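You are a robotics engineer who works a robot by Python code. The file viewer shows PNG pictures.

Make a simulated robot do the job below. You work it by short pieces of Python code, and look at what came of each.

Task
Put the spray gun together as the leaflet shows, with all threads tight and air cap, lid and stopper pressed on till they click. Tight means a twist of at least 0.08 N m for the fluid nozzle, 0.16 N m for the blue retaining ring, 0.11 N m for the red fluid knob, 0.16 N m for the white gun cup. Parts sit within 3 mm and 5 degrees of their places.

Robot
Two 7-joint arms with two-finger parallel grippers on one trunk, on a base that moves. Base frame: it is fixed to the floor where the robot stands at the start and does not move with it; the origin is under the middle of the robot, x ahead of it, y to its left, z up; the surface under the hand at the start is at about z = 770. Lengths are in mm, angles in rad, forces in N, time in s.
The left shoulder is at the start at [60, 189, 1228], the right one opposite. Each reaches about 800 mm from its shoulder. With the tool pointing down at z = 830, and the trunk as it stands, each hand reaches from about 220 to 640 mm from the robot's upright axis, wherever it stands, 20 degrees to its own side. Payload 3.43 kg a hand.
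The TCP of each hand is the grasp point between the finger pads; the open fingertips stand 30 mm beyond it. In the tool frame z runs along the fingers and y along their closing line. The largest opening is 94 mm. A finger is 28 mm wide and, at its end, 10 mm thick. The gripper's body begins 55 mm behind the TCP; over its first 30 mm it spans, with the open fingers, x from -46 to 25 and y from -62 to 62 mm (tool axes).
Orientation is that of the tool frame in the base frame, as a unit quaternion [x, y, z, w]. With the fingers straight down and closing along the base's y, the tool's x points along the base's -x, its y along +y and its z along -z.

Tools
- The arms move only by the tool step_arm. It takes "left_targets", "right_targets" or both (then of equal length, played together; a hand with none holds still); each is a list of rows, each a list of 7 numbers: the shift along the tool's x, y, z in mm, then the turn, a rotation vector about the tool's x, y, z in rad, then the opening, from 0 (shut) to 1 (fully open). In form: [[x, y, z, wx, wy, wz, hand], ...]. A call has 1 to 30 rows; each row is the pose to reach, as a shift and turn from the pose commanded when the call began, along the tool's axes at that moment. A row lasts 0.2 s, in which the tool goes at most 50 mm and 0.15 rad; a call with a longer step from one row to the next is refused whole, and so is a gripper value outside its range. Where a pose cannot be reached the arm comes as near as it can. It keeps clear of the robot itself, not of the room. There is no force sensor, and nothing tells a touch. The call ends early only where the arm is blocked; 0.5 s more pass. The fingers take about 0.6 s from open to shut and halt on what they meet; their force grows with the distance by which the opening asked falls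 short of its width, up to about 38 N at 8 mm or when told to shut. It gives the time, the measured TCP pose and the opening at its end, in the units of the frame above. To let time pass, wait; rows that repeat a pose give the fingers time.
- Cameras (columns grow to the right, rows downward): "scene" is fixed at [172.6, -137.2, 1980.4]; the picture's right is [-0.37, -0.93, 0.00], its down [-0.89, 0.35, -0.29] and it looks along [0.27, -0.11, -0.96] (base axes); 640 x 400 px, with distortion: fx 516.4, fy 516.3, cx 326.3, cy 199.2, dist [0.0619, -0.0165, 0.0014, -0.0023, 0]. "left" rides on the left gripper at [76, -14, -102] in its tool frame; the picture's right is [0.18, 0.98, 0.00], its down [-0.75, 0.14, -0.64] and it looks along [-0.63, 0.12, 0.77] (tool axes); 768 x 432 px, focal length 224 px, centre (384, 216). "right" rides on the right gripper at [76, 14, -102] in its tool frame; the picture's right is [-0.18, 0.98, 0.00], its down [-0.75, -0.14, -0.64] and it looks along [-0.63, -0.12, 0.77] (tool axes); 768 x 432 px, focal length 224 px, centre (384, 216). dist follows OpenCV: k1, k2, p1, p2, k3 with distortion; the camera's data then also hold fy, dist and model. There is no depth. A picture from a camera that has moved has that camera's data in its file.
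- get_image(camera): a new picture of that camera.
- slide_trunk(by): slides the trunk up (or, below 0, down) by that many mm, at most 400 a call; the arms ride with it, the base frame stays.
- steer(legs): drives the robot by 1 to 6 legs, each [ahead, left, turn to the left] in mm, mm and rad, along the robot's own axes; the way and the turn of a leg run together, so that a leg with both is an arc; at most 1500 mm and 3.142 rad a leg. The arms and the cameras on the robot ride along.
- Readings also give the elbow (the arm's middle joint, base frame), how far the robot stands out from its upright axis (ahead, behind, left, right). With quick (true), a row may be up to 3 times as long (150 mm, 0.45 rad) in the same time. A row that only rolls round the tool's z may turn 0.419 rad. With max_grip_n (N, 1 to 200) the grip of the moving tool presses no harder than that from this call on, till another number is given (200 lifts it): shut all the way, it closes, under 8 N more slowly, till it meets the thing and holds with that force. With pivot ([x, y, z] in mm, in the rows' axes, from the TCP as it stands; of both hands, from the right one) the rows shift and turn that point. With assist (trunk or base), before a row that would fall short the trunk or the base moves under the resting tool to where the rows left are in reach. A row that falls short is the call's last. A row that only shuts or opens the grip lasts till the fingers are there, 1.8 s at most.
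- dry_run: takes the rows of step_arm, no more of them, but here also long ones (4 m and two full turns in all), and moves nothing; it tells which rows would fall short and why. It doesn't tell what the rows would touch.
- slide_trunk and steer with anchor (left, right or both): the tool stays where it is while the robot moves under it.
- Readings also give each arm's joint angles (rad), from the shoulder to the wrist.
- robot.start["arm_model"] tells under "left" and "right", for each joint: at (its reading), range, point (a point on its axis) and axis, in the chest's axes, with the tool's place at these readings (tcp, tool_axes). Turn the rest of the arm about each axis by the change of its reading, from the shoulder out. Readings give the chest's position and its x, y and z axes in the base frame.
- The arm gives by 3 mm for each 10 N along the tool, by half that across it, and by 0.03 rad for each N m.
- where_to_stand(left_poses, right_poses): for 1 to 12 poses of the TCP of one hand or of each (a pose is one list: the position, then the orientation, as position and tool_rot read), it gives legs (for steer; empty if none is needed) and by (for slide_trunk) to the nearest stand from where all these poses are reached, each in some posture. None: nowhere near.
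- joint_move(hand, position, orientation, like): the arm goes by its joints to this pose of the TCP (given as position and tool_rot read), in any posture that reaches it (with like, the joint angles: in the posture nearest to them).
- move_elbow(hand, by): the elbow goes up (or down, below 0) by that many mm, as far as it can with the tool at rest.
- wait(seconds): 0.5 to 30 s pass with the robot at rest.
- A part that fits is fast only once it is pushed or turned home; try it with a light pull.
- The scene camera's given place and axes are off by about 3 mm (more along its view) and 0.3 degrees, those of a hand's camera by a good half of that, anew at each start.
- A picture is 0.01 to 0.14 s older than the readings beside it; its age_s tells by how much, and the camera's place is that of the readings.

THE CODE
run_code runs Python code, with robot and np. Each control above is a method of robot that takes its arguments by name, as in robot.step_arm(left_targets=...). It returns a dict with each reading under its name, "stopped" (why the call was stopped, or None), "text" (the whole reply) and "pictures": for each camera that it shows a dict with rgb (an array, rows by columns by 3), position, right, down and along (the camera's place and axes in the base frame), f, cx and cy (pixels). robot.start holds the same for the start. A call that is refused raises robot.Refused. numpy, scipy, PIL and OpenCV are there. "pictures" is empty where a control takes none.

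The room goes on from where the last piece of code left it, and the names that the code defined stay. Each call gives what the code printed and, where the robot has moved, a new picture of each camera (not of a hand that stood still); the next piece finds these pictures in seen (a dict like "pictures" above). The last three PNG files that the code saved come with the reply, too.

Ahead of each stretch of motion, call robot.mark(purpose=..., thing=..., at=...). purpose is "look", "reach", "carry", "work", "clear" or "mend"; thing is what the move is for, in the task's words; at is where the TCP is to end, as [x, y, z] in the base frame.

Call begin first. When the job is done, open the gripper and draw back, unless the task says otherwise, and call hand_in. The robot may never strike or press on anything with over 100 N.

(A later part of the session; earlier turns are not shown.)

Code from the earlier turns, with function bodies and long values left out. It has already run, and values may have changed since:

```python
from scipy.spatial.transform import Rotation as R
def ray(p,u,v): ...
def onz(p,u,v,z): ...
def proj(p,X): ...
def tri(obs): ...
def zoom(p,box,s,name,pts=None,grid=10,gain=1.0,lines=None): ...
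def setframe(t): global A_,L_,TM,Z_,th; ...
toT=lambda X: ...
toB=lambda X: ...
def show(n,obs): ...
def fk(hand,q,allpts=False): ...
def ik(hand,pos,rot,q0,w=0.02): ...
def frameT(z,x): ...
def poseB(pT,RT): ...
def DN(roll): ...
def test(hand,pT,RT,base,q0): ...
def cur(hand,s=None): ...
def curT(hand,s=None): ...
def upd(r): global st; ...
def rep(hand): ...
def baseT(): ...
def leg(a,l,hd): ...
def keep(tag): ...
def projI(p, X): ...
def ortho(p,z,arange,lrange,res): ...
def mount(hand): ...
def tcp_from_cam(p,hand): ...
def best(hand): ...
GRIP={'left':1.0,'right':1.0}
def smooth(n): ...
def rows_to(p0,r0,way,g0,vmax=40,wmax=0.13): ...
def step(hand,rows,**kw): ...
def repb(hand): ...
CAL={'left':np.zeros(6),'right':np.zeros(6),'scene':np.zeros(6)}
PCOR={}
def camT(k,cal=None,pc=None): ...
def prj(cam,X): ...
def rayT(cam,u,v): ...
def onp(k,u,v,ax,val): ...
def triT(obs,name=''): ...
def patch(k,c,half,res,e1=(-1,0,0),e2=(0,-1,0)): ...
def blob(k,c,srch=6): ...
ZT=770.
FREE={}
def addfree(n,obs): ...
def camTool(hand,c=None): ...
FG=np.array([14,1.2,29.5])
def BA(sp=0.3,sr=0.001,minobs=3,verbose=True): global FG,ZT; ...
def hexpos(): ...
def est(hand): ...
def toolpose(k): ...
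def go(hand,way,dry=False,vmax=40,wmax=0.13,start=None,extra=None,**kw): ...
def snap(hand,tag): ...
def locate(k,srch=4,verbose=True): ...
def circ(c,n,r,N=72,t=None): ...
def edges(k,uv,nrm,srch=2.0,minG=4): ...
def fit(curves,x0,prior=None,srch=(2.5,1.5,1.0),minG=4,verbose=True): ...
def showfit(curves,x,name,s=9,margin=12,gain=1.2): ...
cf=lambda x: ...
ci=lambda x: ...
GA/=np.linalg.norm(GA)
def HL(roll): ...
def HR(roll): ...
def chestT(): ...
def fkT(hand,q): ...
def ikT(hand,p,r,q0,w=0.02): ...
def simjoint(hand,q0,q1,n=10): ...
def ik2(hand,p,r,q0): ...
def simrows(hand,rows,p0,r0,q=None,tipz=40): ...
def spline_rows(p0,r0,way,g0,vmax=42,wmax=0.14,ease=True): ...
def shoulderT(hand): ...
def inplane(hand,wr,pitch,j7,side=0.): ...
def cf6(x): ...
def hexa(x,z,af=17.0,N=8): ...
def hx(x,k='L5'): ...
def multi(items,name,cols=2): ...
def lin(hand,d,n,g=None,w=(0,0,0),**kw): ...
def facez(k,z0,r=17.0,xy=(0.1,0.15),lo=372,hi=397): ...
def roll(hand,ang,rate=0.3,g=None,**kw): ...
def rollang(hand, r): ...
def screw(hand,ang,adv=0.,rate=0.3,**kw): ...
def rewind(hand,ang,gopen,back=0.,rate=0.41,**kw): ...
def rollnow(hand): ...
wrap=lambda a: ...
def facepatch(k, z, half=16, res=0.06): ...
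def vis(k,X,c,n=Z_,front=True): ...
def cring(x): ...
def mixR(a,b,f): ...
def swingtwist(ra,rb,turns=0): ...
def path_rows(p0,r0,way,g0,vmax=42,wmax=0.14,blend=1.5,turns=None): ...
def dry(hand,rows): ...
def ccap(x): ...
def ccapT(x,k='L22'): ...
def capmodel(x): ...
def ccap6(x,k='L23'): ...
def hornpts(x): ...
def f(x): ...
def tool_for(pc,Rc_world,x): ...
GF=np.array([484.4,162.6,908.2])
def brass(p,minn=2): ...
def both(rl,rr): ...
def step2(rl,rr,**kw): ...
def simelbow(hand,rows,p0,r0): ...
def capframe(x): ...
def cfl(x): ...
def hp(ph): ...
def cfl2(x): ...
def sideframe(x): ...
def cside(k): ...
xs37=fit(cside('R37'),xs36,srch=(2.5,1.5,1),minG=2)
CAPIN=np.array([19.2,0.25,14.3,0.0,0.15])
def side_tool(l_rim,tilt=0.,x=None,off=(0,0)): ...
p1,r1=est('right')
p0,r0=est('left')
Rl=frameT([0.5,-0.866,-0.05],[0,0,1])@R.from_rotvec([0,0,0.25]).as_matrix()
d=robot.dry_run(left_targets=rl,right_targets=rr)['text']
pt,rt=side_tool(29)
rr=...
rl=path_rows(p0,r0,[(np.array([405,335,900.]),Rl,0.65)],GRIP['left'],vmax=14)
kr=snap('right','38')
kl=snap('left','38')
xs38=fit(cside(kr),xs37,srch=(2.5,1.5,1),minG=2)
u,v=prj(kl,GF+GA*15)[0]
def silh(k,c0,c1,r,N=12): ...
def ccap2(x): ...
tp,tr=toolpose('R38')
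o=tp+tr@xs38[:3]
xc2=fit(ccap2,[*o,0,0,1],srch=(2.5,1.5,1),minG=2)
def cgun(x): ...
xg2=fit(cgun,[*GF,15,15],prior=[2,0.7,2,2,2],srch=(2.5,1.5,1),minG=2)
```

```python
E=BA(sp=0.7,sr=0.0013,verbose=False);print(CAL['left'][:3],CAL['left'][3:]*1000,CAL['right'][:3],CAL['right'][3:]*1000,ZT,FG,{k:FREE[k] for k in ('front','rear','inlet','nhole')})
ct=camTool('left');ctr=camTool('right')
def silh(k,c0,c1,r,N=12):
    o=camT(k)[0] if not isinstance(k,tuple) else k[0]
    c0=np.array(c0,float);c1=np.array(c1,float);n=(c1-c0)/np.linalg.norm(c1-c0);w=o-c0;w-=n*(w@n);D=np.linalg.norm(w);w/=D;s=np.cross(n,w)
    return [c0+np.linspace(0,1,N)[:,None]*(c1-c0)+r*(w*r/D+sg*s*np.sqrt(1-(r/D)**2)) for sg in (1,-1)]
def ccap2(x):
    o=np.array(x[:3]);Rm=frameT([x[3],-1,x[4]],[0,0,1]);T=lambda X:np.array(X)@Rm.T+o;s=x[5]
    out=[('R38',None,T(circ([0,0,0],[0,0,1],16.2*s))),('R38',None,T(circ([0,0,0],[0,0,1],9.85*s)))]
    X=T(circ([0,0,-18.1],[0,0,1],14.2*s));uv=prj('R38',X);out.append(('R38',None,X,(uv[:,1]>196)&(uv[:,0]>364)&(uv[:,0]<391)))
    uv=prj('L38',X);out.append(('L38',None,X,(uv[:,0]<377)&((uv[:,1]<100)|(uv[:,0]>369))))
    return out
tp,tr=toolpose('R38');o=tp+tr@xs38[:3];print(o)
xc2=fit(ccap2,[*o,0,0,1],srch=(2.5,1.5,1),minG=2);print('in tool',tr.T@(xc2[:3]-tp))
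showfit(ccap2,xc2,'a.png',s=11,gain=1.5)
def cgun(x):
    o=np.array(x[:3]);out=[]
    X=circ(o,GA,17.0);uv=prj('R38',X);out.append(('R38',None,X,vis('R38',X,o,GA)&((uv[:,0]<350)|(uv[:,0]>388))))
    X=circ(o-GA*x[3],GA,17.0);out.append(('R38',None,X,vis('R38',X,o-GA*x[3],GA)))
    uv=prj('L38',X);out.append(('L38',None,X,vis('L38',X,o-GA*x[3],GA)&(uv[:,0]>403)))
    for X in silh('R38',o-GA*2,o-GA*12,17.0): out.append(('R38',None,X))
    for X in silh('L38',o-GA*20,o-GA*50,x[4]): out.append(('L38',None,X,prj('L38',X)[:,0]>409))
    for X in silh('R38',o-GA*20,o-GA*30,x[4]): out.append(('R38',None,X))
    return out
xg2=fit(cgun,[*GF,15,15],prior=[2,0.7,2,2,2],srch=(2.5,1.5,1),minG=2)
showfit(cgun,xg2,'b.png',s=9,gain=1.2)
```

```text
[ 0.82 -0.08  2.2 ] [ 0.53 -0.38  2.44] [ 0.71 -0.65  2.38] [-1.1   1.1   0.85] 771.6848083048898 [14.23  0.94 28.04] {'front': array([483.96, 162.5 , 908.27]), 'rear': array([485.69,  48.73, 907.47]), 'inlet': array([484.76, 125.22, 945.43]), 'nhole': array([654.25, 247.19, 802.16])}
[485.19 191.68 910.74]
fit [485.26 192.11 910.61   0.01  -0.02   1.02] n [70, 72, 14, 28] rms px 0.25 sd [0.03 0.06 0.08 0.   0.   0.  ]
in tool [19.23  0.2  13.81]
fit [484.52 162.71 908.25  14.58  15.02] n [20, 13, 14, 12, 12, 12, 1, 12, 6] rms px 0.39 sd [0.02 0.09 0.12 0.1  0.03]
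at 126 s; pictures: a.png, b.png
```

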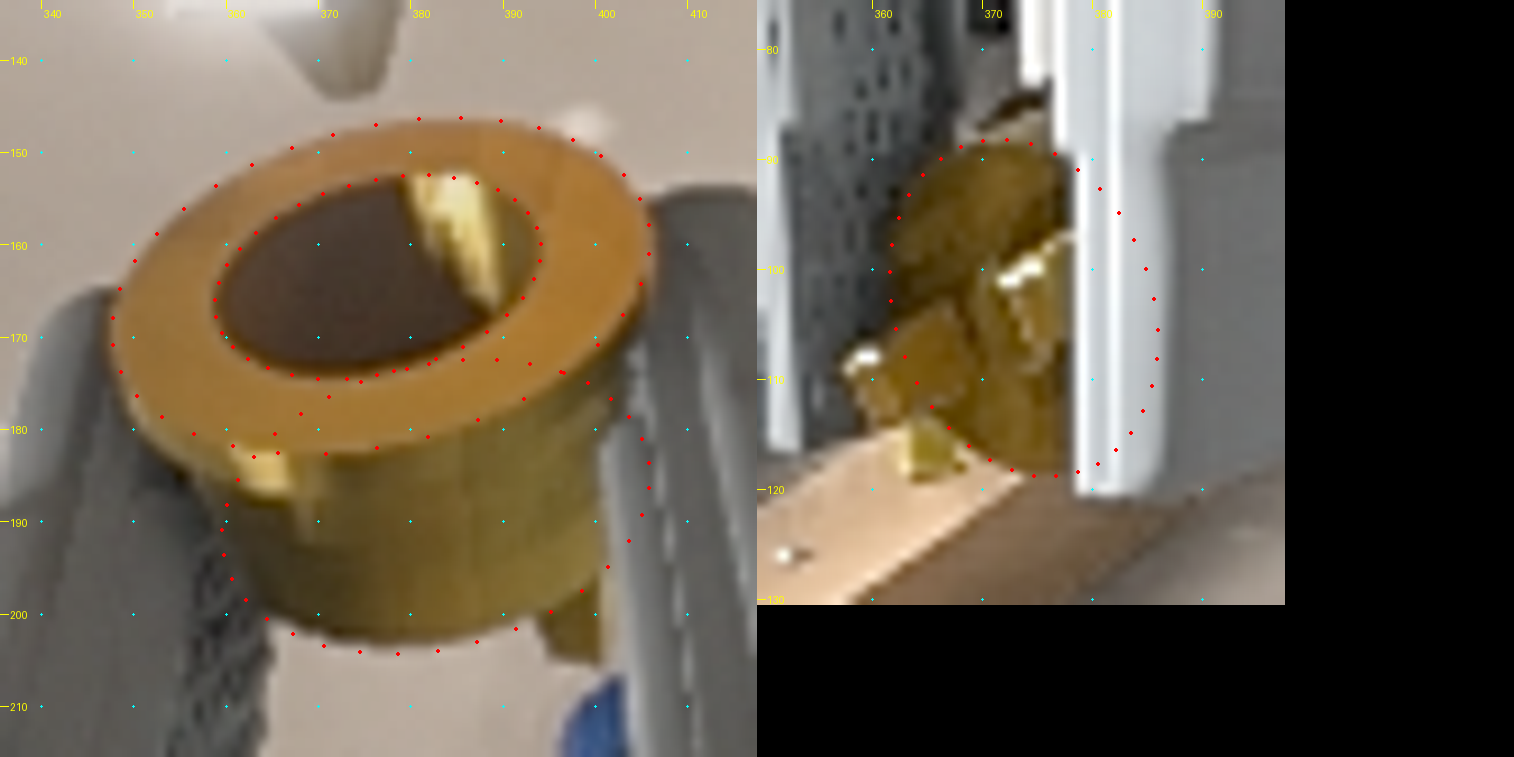

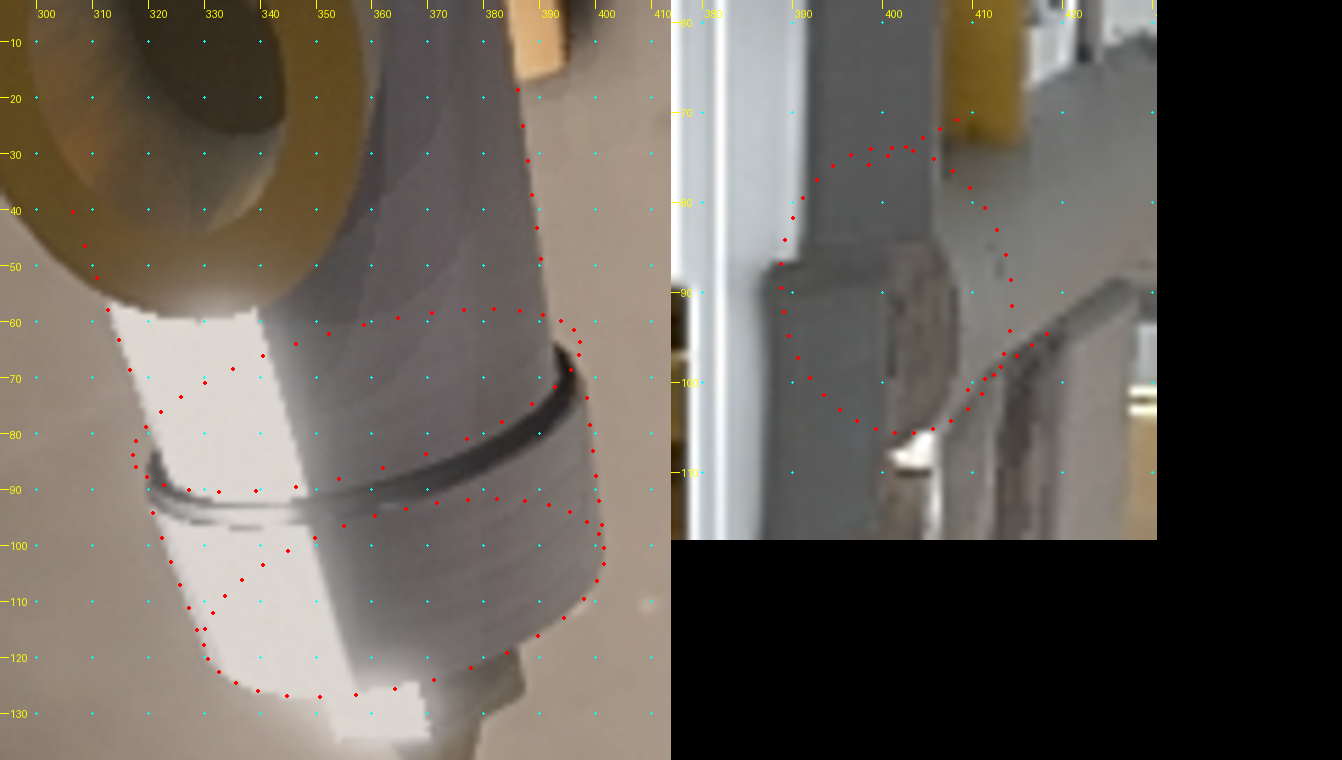

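```python
print(np.round(xc2,4).tolist())
GF=np.array([484.5,162.7,908.25])
CAPIN=np.r_[tr.T@(xc2[:3]-tp),0,0.15]
o=xc2[:3];Rm=frameT([xc2[3],-1,xc2[4]],[0,0,1])
for ph in (50,55,60,65):
    H=o+np.array([[9.85,0,-28.7],[-9.85,0,-28.7]])@(Rm@R.from_rotvec([0,0,np.radians(ph)]).as_matrix()).T
    print(ph,prj('L38',H).ravel(),prj('R38',H[0]))
def mv(hand,rot,deltas,g=None,**kw):
    """rows from world shifts (table axes) relative to the commanded pose"""
    g=GRIP[hand] if g is None else g
    return step(hand,[[*map(float,rot.T@np.array(d)),0,0,0,g] for d in deltas],**kw)
D=lambda s:GF+GA*s-o
mv('right',tr,[D(25),D(19),D(14),D(10.5),D(8),D(6.5)]);repb('right')
kr=snap('right','39');kl=snap('left','39');locate(kr,4);PCOR[kl]=PCOR['L38']
tp9,tr9=toolpose(kr);print('rim',tp9+tr9@CAPIN[:3],'aim',GF+GA*6.5)
multi([(kr,(325,105,445,215),6.5),(kl,(u-50,v-45,u+50,v+45),8)],'a.png')
```

```text
[485.261, 192.1129, 910.6077, 0.0081, -0.0166, 1.0161]
50 [373.91 100.97 362.36 113.15] [[397.58 204.76]]
55 [374.44 101.79 361.85 112.39] [[398.34 203.86]]
60 [374.92 102.65 361.38 111.59] [[398.99 202.94]]
65 [375.34 103.55 360.97 110.76] [[399.52 202.  ]]
right T [485.78 185.16 925.2 ] rd [485.62 186.51 925.9 ] z [0.0021, 0.1558, -0.9878] x [0.0106, -0.9877, -0.1557] w 28.1 q [-0.485, 0.379, 0.944, 1.553, 0.644, 0.232, -1.709] t 127.7
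R39 n 8 ok 8 med 0.14 cor [0.32 1.49 0.18] [ 1.76 -0.24  0.17] tool [486.11 186.81 925.54] [0.0023, 0.1575, -0.9875]
rim [486.15 170.   908.87] aim [484.45 169.2  908.27]
at 128 s; pictures: scene, right, a.png
```

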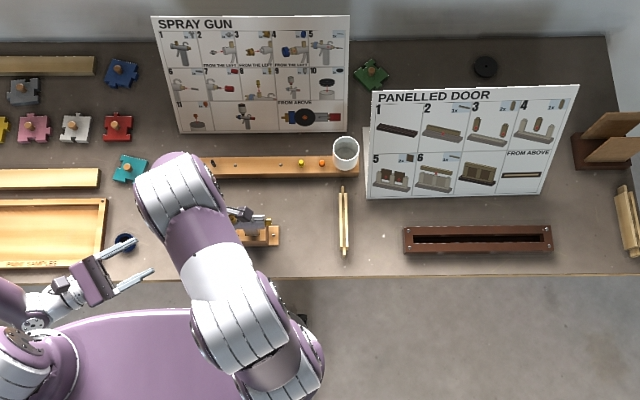

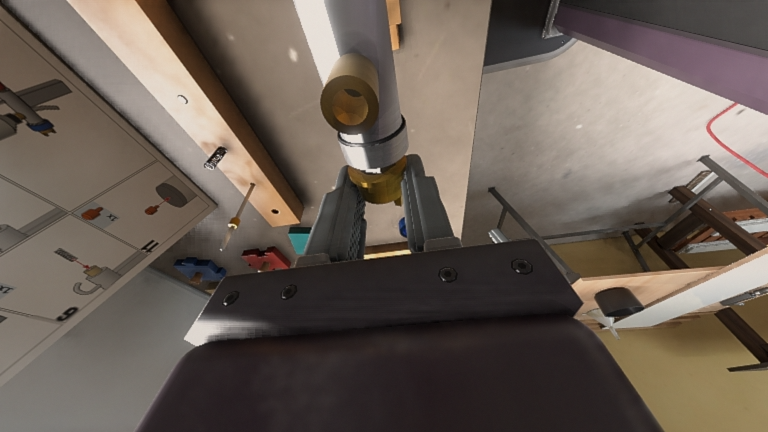

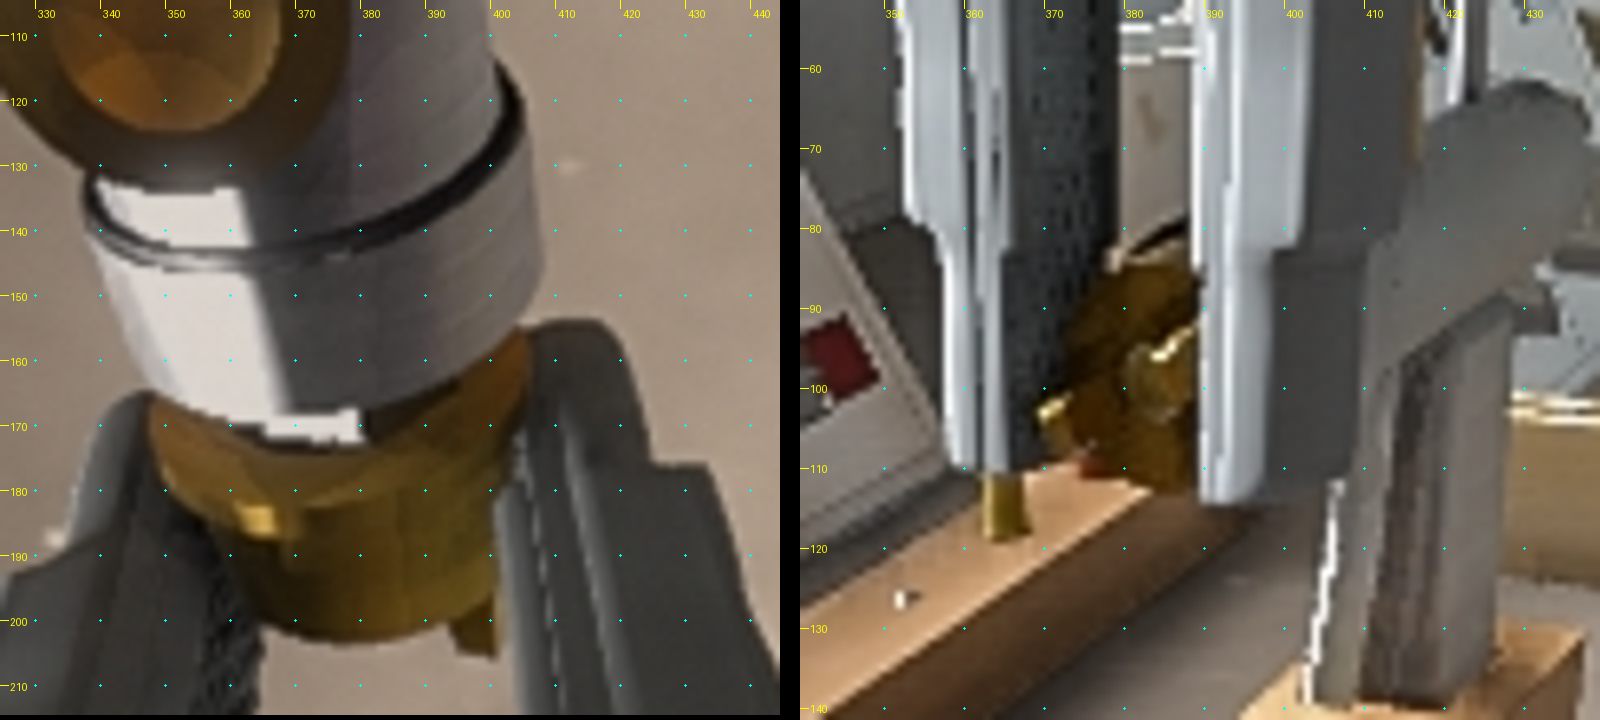

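```python
def cgunR(k):
    def c(x):
        o=np.array([x[0],x[1],x[2]]);out=[]
        X=circ(o,GA,17.0);uv=prj(k,X);out.append((k,None,X,vis(k,X,o,GA)&((uv[:,0]<363)|(uv[:,0]>381))))
        for X in silh(k,o-GA*2,o-GA*10,17.0): out.append((k,None,X))
        oi=o-GA*x[3]+[x[4],0,37.1]
        out.append((k,None,circ(oi,Z_,4.9)));out.append((k,None,circ(oi,Z_,8.55)))
        return out
    return c
for k in ('R38','R39'):
    xg_=fit(cgunR(k),[*GF,37.3,0.3],prior=[3,3,0.3,1,1],srch=(3,2,1),minG=2)
showfit(cgunR('R39'),xg_,'a.png',s=8)
def csideM(k):
    def c(x):
        out=cside(k)(x);o2=[]
        for j,(kk,cam,X) in enumerate(out):
            uv=prj(cam,X);o2.append((kk,cam,X,uv[:,1]>(170 if j==1 else 163)-0.15*(uv[:,0]-380)*(j==0)+(4 if j==0 else 0)))
        return o2
    return c
fit(csideM('R38'),xs38,prior=[1,1,0.3,.02,.02],srch=(1.5,1),minG=2)
xs39=fit(csideM('R39'),xs38,prior=[1,1,0.3,.02,.02],srch=(1.5,1),minG=2)
```

```text
fit [484.53 162.71 908.2   37.31  -0.19] n [25, 12, 12, 18, 42] rms px 0.29 sd [0.03 0.08 0.12 0.06 0.03]
fit [484.75 161.49 908.5   36.76  -0.05] n [26, 12, 11, 37, 24] rms px 0.41 sd [0.03 0.12 0.14 0.07 0.04]
fit [19.92  0.2  12.96  0.01  0.18] n [28, 20, 20] rms px 0.2 sd [0.34 0.11 0.5  0.01 0.01]
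fit [19.72  0.27 13.24  0.01  0.17] n [26, 8, 20] rms px 0.33 sd [0.35 0.11 0.49 0.01 0.01]
at 128 s; pictures: a.png
```

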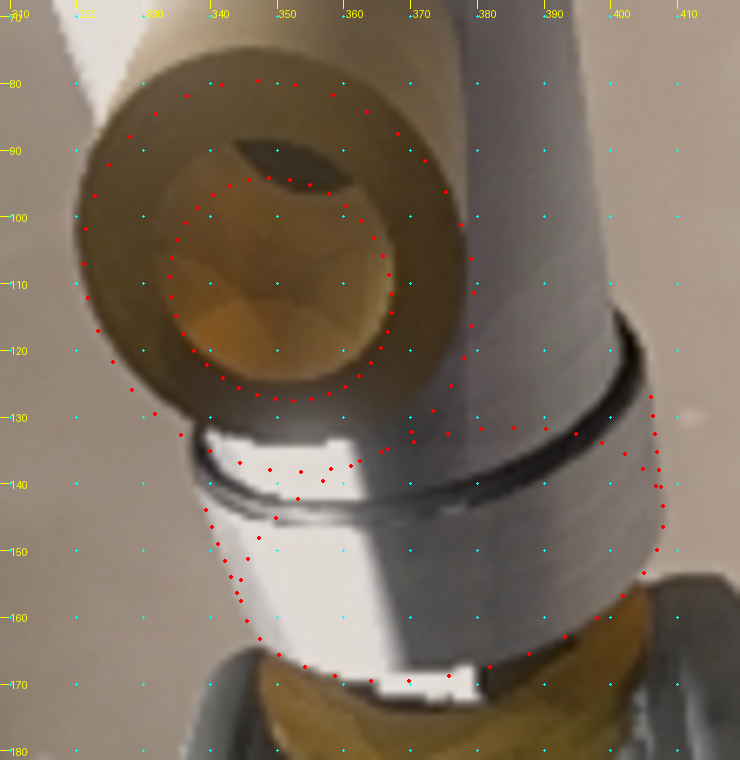

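```python
def capoff(tag):
    k=snap('right',tag);locate(k,4,verbose=False);tp,tr=toolpose(k);rim=tp+tr@CAPIN[:3]
    def c(x):
        o=np.array(x[:3]);X=circ(o,GA,17.0);uv=prj(k,X)
        return [(k,None,X,vis(k,X,o,GA)&((uv[:,0]<363)|(uv[:,0]>381)))]+[(k,None,X) for X in silh(k,o-GA*2,o-GA*10,17.0)]
    g=fit(c,GF-GA*0.5,prior=[3,3,0.1],srch=(3,2,1),minG=2,verbose=False)
    d=rim-g;s=d@GA;print('gun',g,'rim',rim,'gap',round(s,2),'off',d-s*GA);return k,tr,d-s*GA,s
mv('right',tr9,[[-0.7,2.5,-0.1],[-1.5,3.0,-0.3]]);repb('right')
k,tr,off,gap=capoff('40')
```

```text
right T [483.46 189.2  925.75] rd [483.82 190.1  924.8 ] z [0.0014, 0.1542, -0.988] x [0.0108, -0.988, -0.1542] w 28.1 q [-0.497, 0.386, 0.939, 1.553, 0.642, 0.229, -1.693] t 128.6
gun [483.64 162.76 908.22] rim [484.61 173.25 908.37] gap 10.48 off [1.06 0.01 0.11]
at 129 s; pictures: scene, right
```

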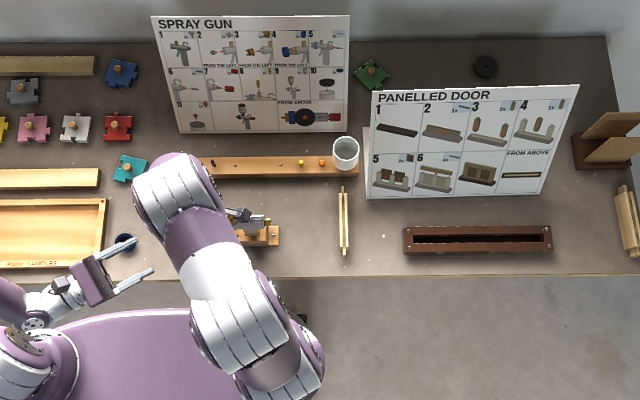

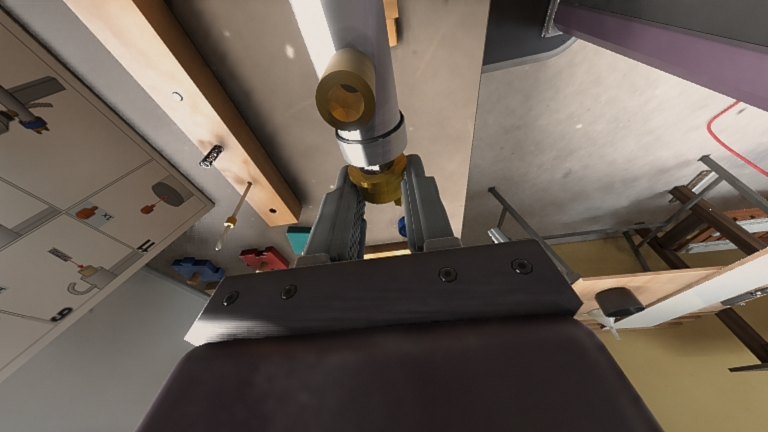

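```python
mv('right',tr,[-off,-off-GA*2,-off-GA*4,-off-GA*6]);repb('right')
k,tr,off,gap=capoff('41')
multi([(k,(325,105,445,215),6.5)],'a.png')
```

```text
right T [483.86 183.56 925.51] rd [483.85 182.73 924.8 ] z [0.0, 0.1551, -0.9879] x [0.0097, -0.9878, -0.1551] w 28.1 q [-0.482, 0.367, 0.962, 1.552, 0.651, 0.229, -1.719] t 129.8
gun [483.97 162.78 908.3 ] rim [483.98 167.05 908.54] gap 4.27 off [ 0.05 -0.    0.23]
at 130 s; pictures: scene, right, a.png
```

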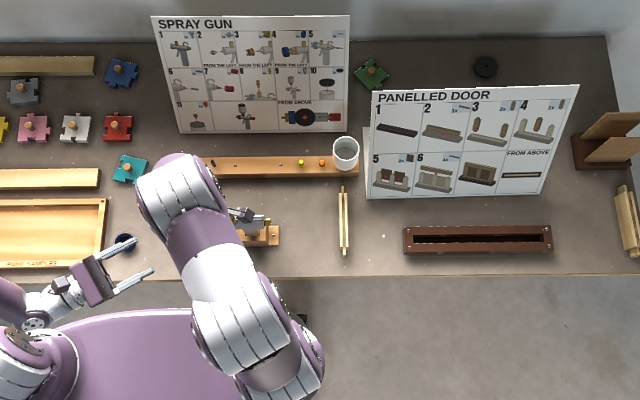

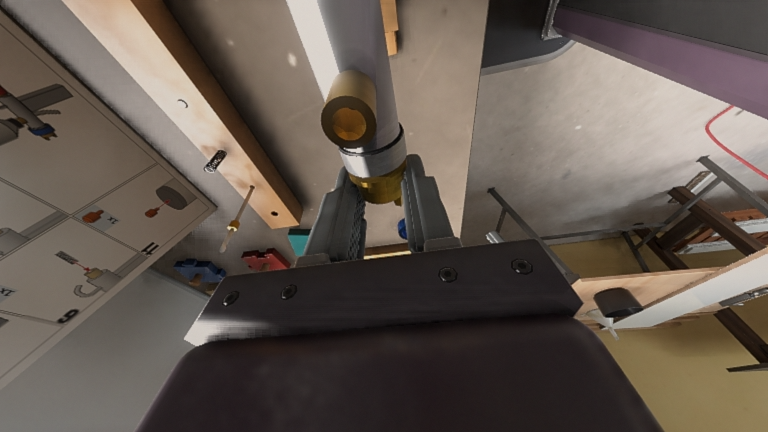

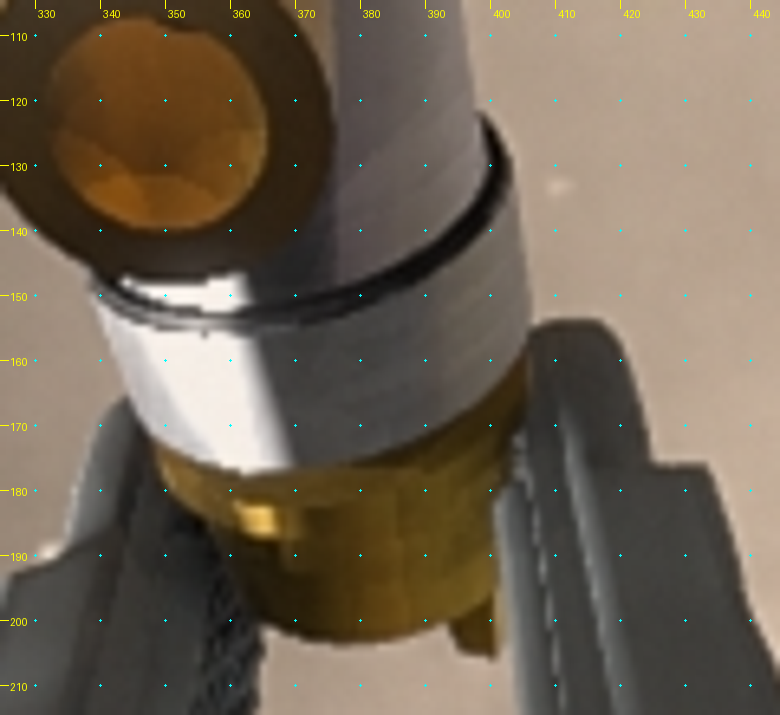

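```python
def axis_rows(p0,r0,c,ax,angs,shifts=None,gs=None,g=0.):
    rows=[]
    for i,a in enumerate(angs):
        Q=R.from_rotvec(np.array(ax)*a).as_matrix();p=c+Q@(p0-c)+(0 if shifts is None else np.array(ax)*shifts[i])
        rows.append([*map(float,r0.T@(p-p0)),*map(float,R.from_matrix(r0.T@Q@r0).as_rotvec()),g if gs is None else gs[i]])
    return rows
def ramp(a,b,step_):
    n=int(np.ceil(abs(b-a)/step_))+1;w=np.ones(n);w[0]=w[-1]=0.5
    return list(a+(b-a)*np.cumsum(w)/w.sum())
tp,tr=toolpose(k);rim=tp+tr@CAPIN[:3]
A1=np.radians(20);A2=np.radians(-38)
a1=ramp(0,A1,0.11);a2=ramp(A1,A2,0.14);a3=ramp(A2,A1,0.12)
rows=axis_rows(tp,tr,rim,GA,a1+a2+a3,[-1.2]*99);simrows('right',rows[::2],tp,tr,tipz=30);dry('right',rows)
```

```text
0 tip [483. 187. 896.] cam [ 490.   77. 1015.] wr [ 494.  151. 1127.] [-0.46  0.39  0.95  1.5   0.56  0.31 -1.64] 0.0 0.0
1 tip [481. 187. 896.] cam [ 508.   78. 1012.] wr [ 531.  151. 1122.] [-0.42  0.47  0.94  1.34  0.45  0.57 -1.53] 0.0 0.0
2 tip [480. 187. 896.] cam [ 521.   78. 1008.] wr [ 559.  151. 1114.] [-0.39  0.55  0.93  1.21  0.41  0.76 -1.5 ] 0.0 0.0
3 tip [482. 187. 896.] cam [ 502.   77. 1013.] wr [ 519.  151. 1125.] [-0.43  0.44  0.94  1.4   0.47  0.48 -1.56] 0.0 0.0
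4 tip [485. 187. 896.] cam [ 475.   77. 1014.] wr [ 463.  150. 1127.] [-0.51  0.3   1.04  1.56  0.83  0.12 -1.89] 0.1 0.0
5 tip [488. 187. 896.] cam [ 449.   77. 1008.] wr [ 409.  150. 1115.] [-0.61  0.27  1.08  1.71  0.22 -0.3  -1.21] 0.0 0.0
6 tip [491. 187. 898.] cam [425.  77. 996.] wr [ 360.  150. 1089.] [-0.74  0.35  1.1   1.8   0.41 -0.71 -1.28] 0.0 0.0
7 tip [491. 187. 898.] cam [424.  77. 996.] wr [ 359.  150. 1088.] [-0.74  0.35  1.1   1.8   0.42 -0.72 -1.28] 0.0 0.0
8 tip [489. 187. 897.] cam [ 445.   77. 1007.] wr [ 402.  150. 1112.] [-0.63  0.27  1.09  1.72  0.26 -0.35 -1.24] 0.0 0.0
9 tip [486. 187. 896.] cam [ 468.   77. 1013.] wr [ 450.  150. 1125.] [-0.53  0.4   0.87  1.73 -0.62 -0.09 -0.42] 0.2 0.0
10 tip [483. 187. 896.] cam [ 492.   77. 1015.] wr [ 499.  151. 1127.] [-0.46  0.52  0.74  1.64 -2.49 -0.29  1.4 ] 0.1 0.0
11 tip [480. 187. 896.] cam [ 516.   78. 1010.] wr [ 547.  151. 1118.] [-0.4   0.62  0.72  1.44 -2.68 -0.62  1.59] 0.0 0.0
24 rows: every row is in reach
at 130 s; pictures: scene
```

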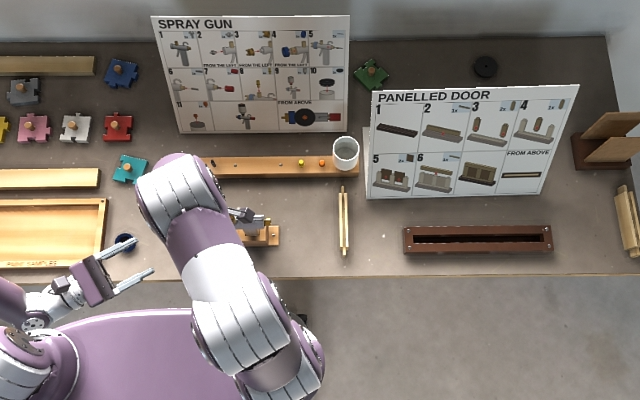

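```python
mv('right',tr,[-GA*1.0-[0,0,0.2],-GA*1.9-[0,0,0.3]])
k,tr,off,gap=capoff('42')
robot.mark(purpose='clear',thing='air cap',at=list(toB([484,135,1040])))
tp,tr=toolpose(k)
rr=[[0,0,0,0,0,0,0.46]]+path_rows(tp,tr,[(tp+[0,0,45],tr,0.46,25),(np.array([490,135,1040.]),DN(-np.pi/2),0.3)],0.46)
step('right',rr);repb('right')
kr=snap('right','43');kl=snap('left','43');locate(kr,4);PCOR[kl]=PCOR['L38']
u,v=prj(kl,GF+GA*15)[0];u2,v2=prj(kr,GF+GA*15)[0]
multi([(kr,(u2-45,v2-45,u2+45,v2+45),8),(kl,(u-45,v-45,u+45,v+45),8)],'a.png')
```

```text
gun [483.91 162.82 908.23] rim [483.7  164.47 907.8 ] gap 1.65 off [-0.2  -0.   -0.43]
right T [ 489.39  137.32 1039.84] rd [ 490.28  136.16 1041.2 ] z [0.0023, -0.0026, -1.0] x [-0.002, -1.0, 0.0026] w 29.2 q [-0.433, 0.204, 0.574, 1.894, -0.002, 0.466, -1.121] t 132.4
R43 n 13 ok 12 med 0.09 cor [ 0.8  -0.38  0.8 ] [ 1.99 -1.44 -0.45] tool [ 490.36  137.13 1040.8 ] [0.0037, -0.0006, -1.0]
at 132 s; pictures: scene, right, a.png
```

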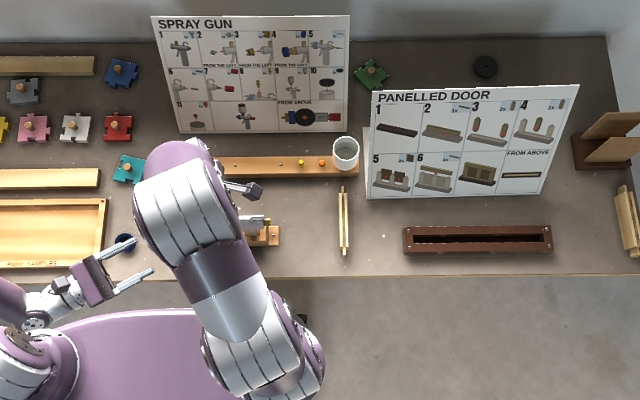

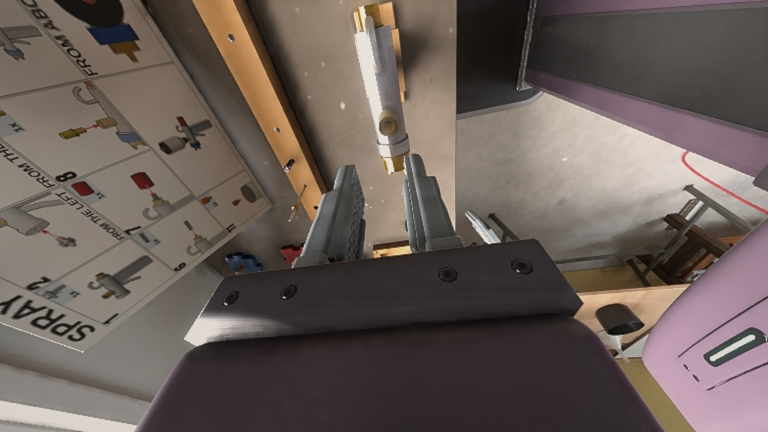

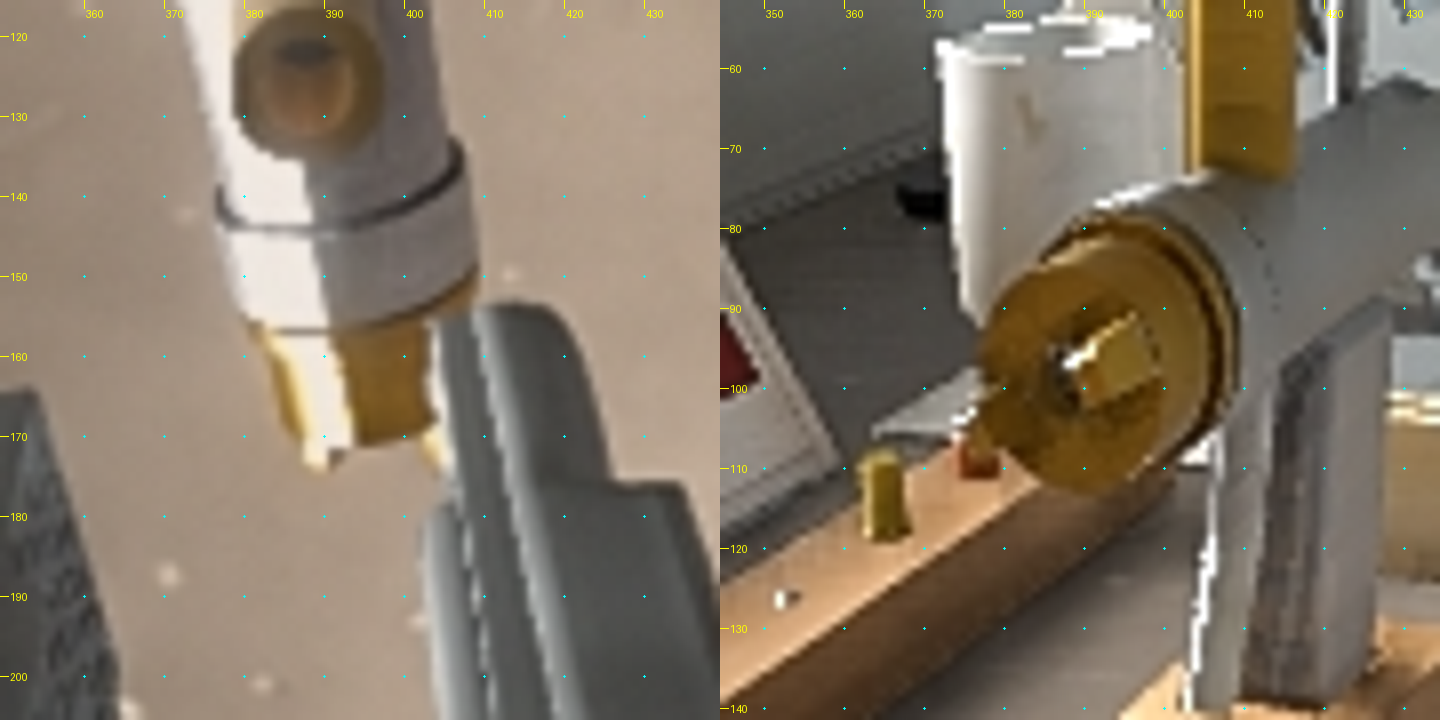

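```python
GF=np.array([483.9,162.75,908.25])
a=onp('L43',389.5,99,1,GF[1]+30.3);b=onp('L43',376.3,106.7,1,GF[1]+30.3);print(a,b,(a+b)/2,np.linalg.norm(a-b))
ph=np.arctan2(-(a-b)[0],(a-b)[2]);print(np.degrees(ph))
p0,r0=toolpose('L38')
rl=path_rows(p0,r0,[(GF+GA*85,HL(ph-0.1),0.5),(GF+GA*55,HL(ph),0.47,25),(GF+GA*35.6,HL(ph),0.45,14)],GRIP['left']);simrows('left',rl[1::2],p0,r0,tipz=30)
if dry('left',rl):
    robot.mark(purpose='reach',thing='air cap',at=list(toB(GF+GA*35.6)))
    step('left',rl);repb('left')
    kl=snap('left','44');locate(kl,4);kr=snap('right','44');PCOR[kr]=PCOR['R43']
    multi([(kl,(330,125,440,235),7,dict(gain=1.3)),(kr,(u2-45,v2-45,u2+45,v2+45),8)],'a.png')
```

```text
[476.94 193.05 910.67] [494.09 193.05 901.47] [485.51 193.05 906.07] 19.46560967754422
61.80312095438092
0 tip [431. 291. 901.] cam [346. 397. 990.] wr [333. 504. 911.] [ 0.73  1.46  0.42  1.78 -1.82 -1.38  2.25] 0.0 0.0
1 tip [450. 264. 904.] cam [365. 378. 982.] wr [386. 490. 910.] [ 0.52  1.43  0.42  1.7  -1.8  -1.44  2.15] 0.0 0.0
2 tip [469. 237. 906.] cam [388. 362. 970.] wr [440. 471. 910.] [ 0.36  1.41  0.41  1.58 -1.8  -1.49  2.08] 0.0 0.0
3 tip [483. 206. 908.] cam [405. 340. 956.] wr [481. 441. 909.] [ 0.21  1.4   0.41  1.48 -1.78 -1.54  1.98] 0.0 0.0
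4 tip [484. 173. 908.] cam [403. 307. 951.] wr [482. 408. 909.] [ 0.1   1.4   0.41  1.49 -1.67 -1.55  1.9 ] 0.0 0.0
11 rows: every row is in reach
left T [483.57 199.79 908.63] rd [481.76 199.7  906.9 ] z [0.0038, -1.0, 0.0013] x [-0.8783, -0.0027, 0.4782] w 42.1 q [0.089, 1.452, 0.323, 1.559, -1.665, -1.552, 1.876] t 135.2
L44 n 3 ok 2 med 0.17 cor [-0.6  -1.01 -0.2 ] [-1.72 -0.02  0.58] tool [483.03 198.73 908.6 ] [0.0043, -1.0, 0.003]
at 135 s; pictures: scene, left, a.png
```

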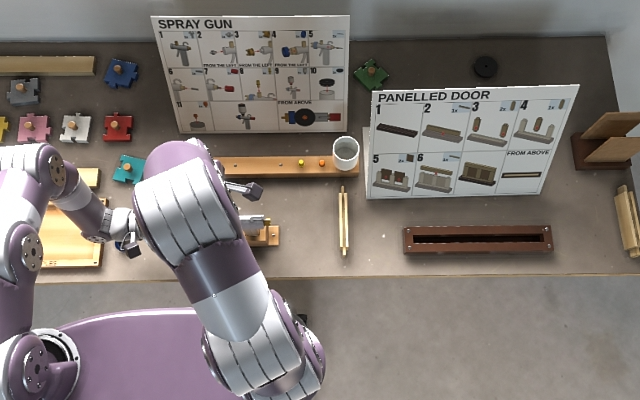

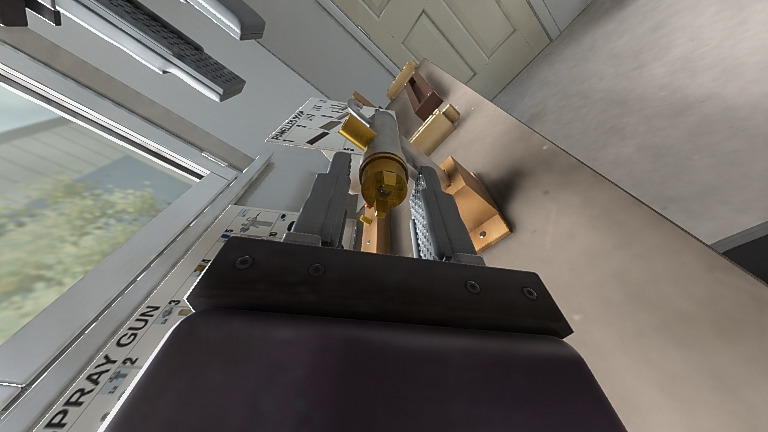

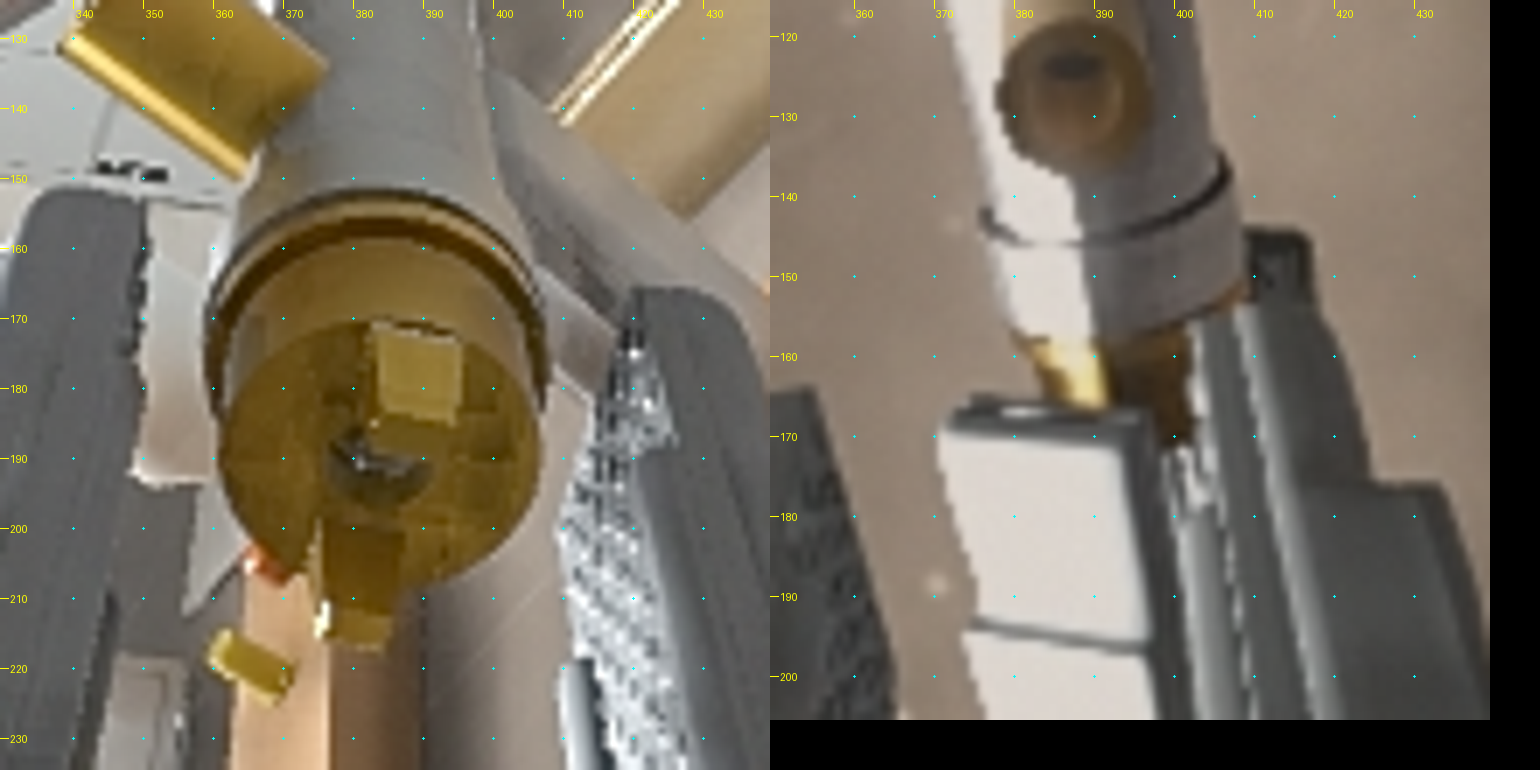

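```python
def hornang(p1,p2,z=5):
    a=onp(ct,*p1,2,z);b=onp(ct,*p2,2,z);print(a,b,(a+b)/2,'angle',np.degrees(np.arctan2((a-b)[1],(a-b)[0])));return np.arctan2((a-b)[1],(a-b)[0])
hornang((384.3,184.7),(379,213.3));ha=hornang((388.8,186),(380.8,214.7))
def cface(k,lo=360,hi=406,r=17.0):
    def c(x):
        t=np.linspace(-1.35,1.35,50);X=np.c_[x[0]+r*np.cos(t),x[1]+r*np.sin(t),np.full(50,x[2])];uv=prj(ct,X)
        return [(k,ct,X,(uv[:,0]>lo)&(uv[:,0]<hi))]
    return c
tp,tr=toolpose('L44');x0=tr.T@(GF-tp);print(x0)
xf=fit(cface('L44',355,410),x0,prior=[2,2,0.5],srch=(1.2,0.8),minG=2);showfit(cface('L44'),xf,'a.png',s=13,margin=10)
```

```text
[10.06 -0.39  5.  ] [-10.59   0.22   5.  ] [-0.26 -0.08  5.  ] angle -1.7061488199023465
[9.69 2.22 5.  ] [-11.48   1.5    5.  ] [-0.9   1.86  5.  ] angle 1.9405678183364712
[-0.85  0.07 35.98]
fit [-1.13  0.92 35.96] n [49] rms px 0.14 sd [0.18 0.06 0.43]
at 135 s; pictures: a.png
```

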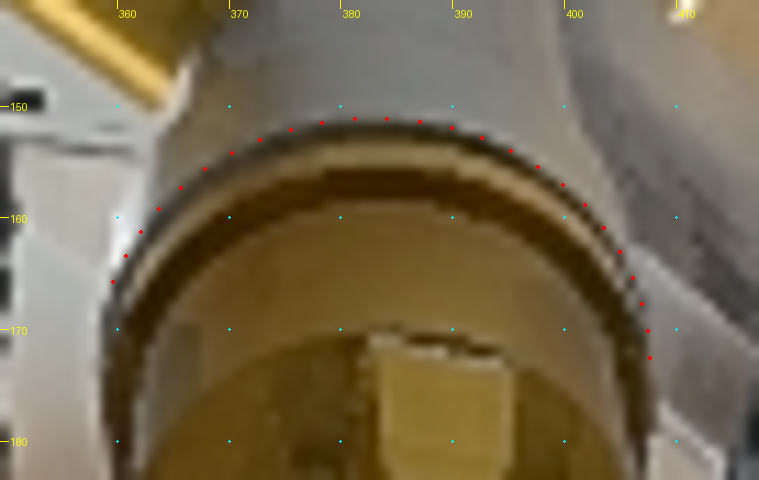

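```python
step('left',[[-1.1,0.9,0,0,0,0,0.45],[-1.1,0.9,0,0,0,0,0.0]],max_grip_n=22);repb('left')
snap('left','45')
rn=rollnow('left');ang=np.pi-(rn+ha);print(np.degrees([rn,ang]))
robot.mark(purpose='work',thing='air cap',at=list(toB(GF+GA*34)))
roll('left',ang,rate=0.28);repb('left');print(np.degrees(rollnow('left')))
snap('left','46');kr=snap('right','46');PCOR[kr]=PCOR['R43']
multi([('L45',(340,135,430,225),8,dict(gain=1.3)),('L46',(340,135,430,225),8,dict(gain=1.5)),(kr,(u2-45,v2-45,u2+45,v2+45),8)],'a.png')
```

```text
left T [485.44 199.57 906.38] rd [483.92 199.35 905.7 ] z [0.0037, -1.0, 0.0015] x [-0.8801, -0.0026, 0.4748] w 28.1 q [0.089, 1.459, 0.321, 1.55, -1.665, -1.555, 1.878] t 136.4
[ 61.59 116.47]
left T [483.9  198.78 907.46] rd [483.91 199.67 905.5 ] z [0.0105, -0.9999, -0.0017] x [-0.0241, 0.0014, -0.9997] w 28.1 q [0.091, 1.34, 0.565, 1.384, -1.66, -1.557, -0.122] t 138.7
178.59710610891003
at 139 s; pictures: scene, left, a.png
```

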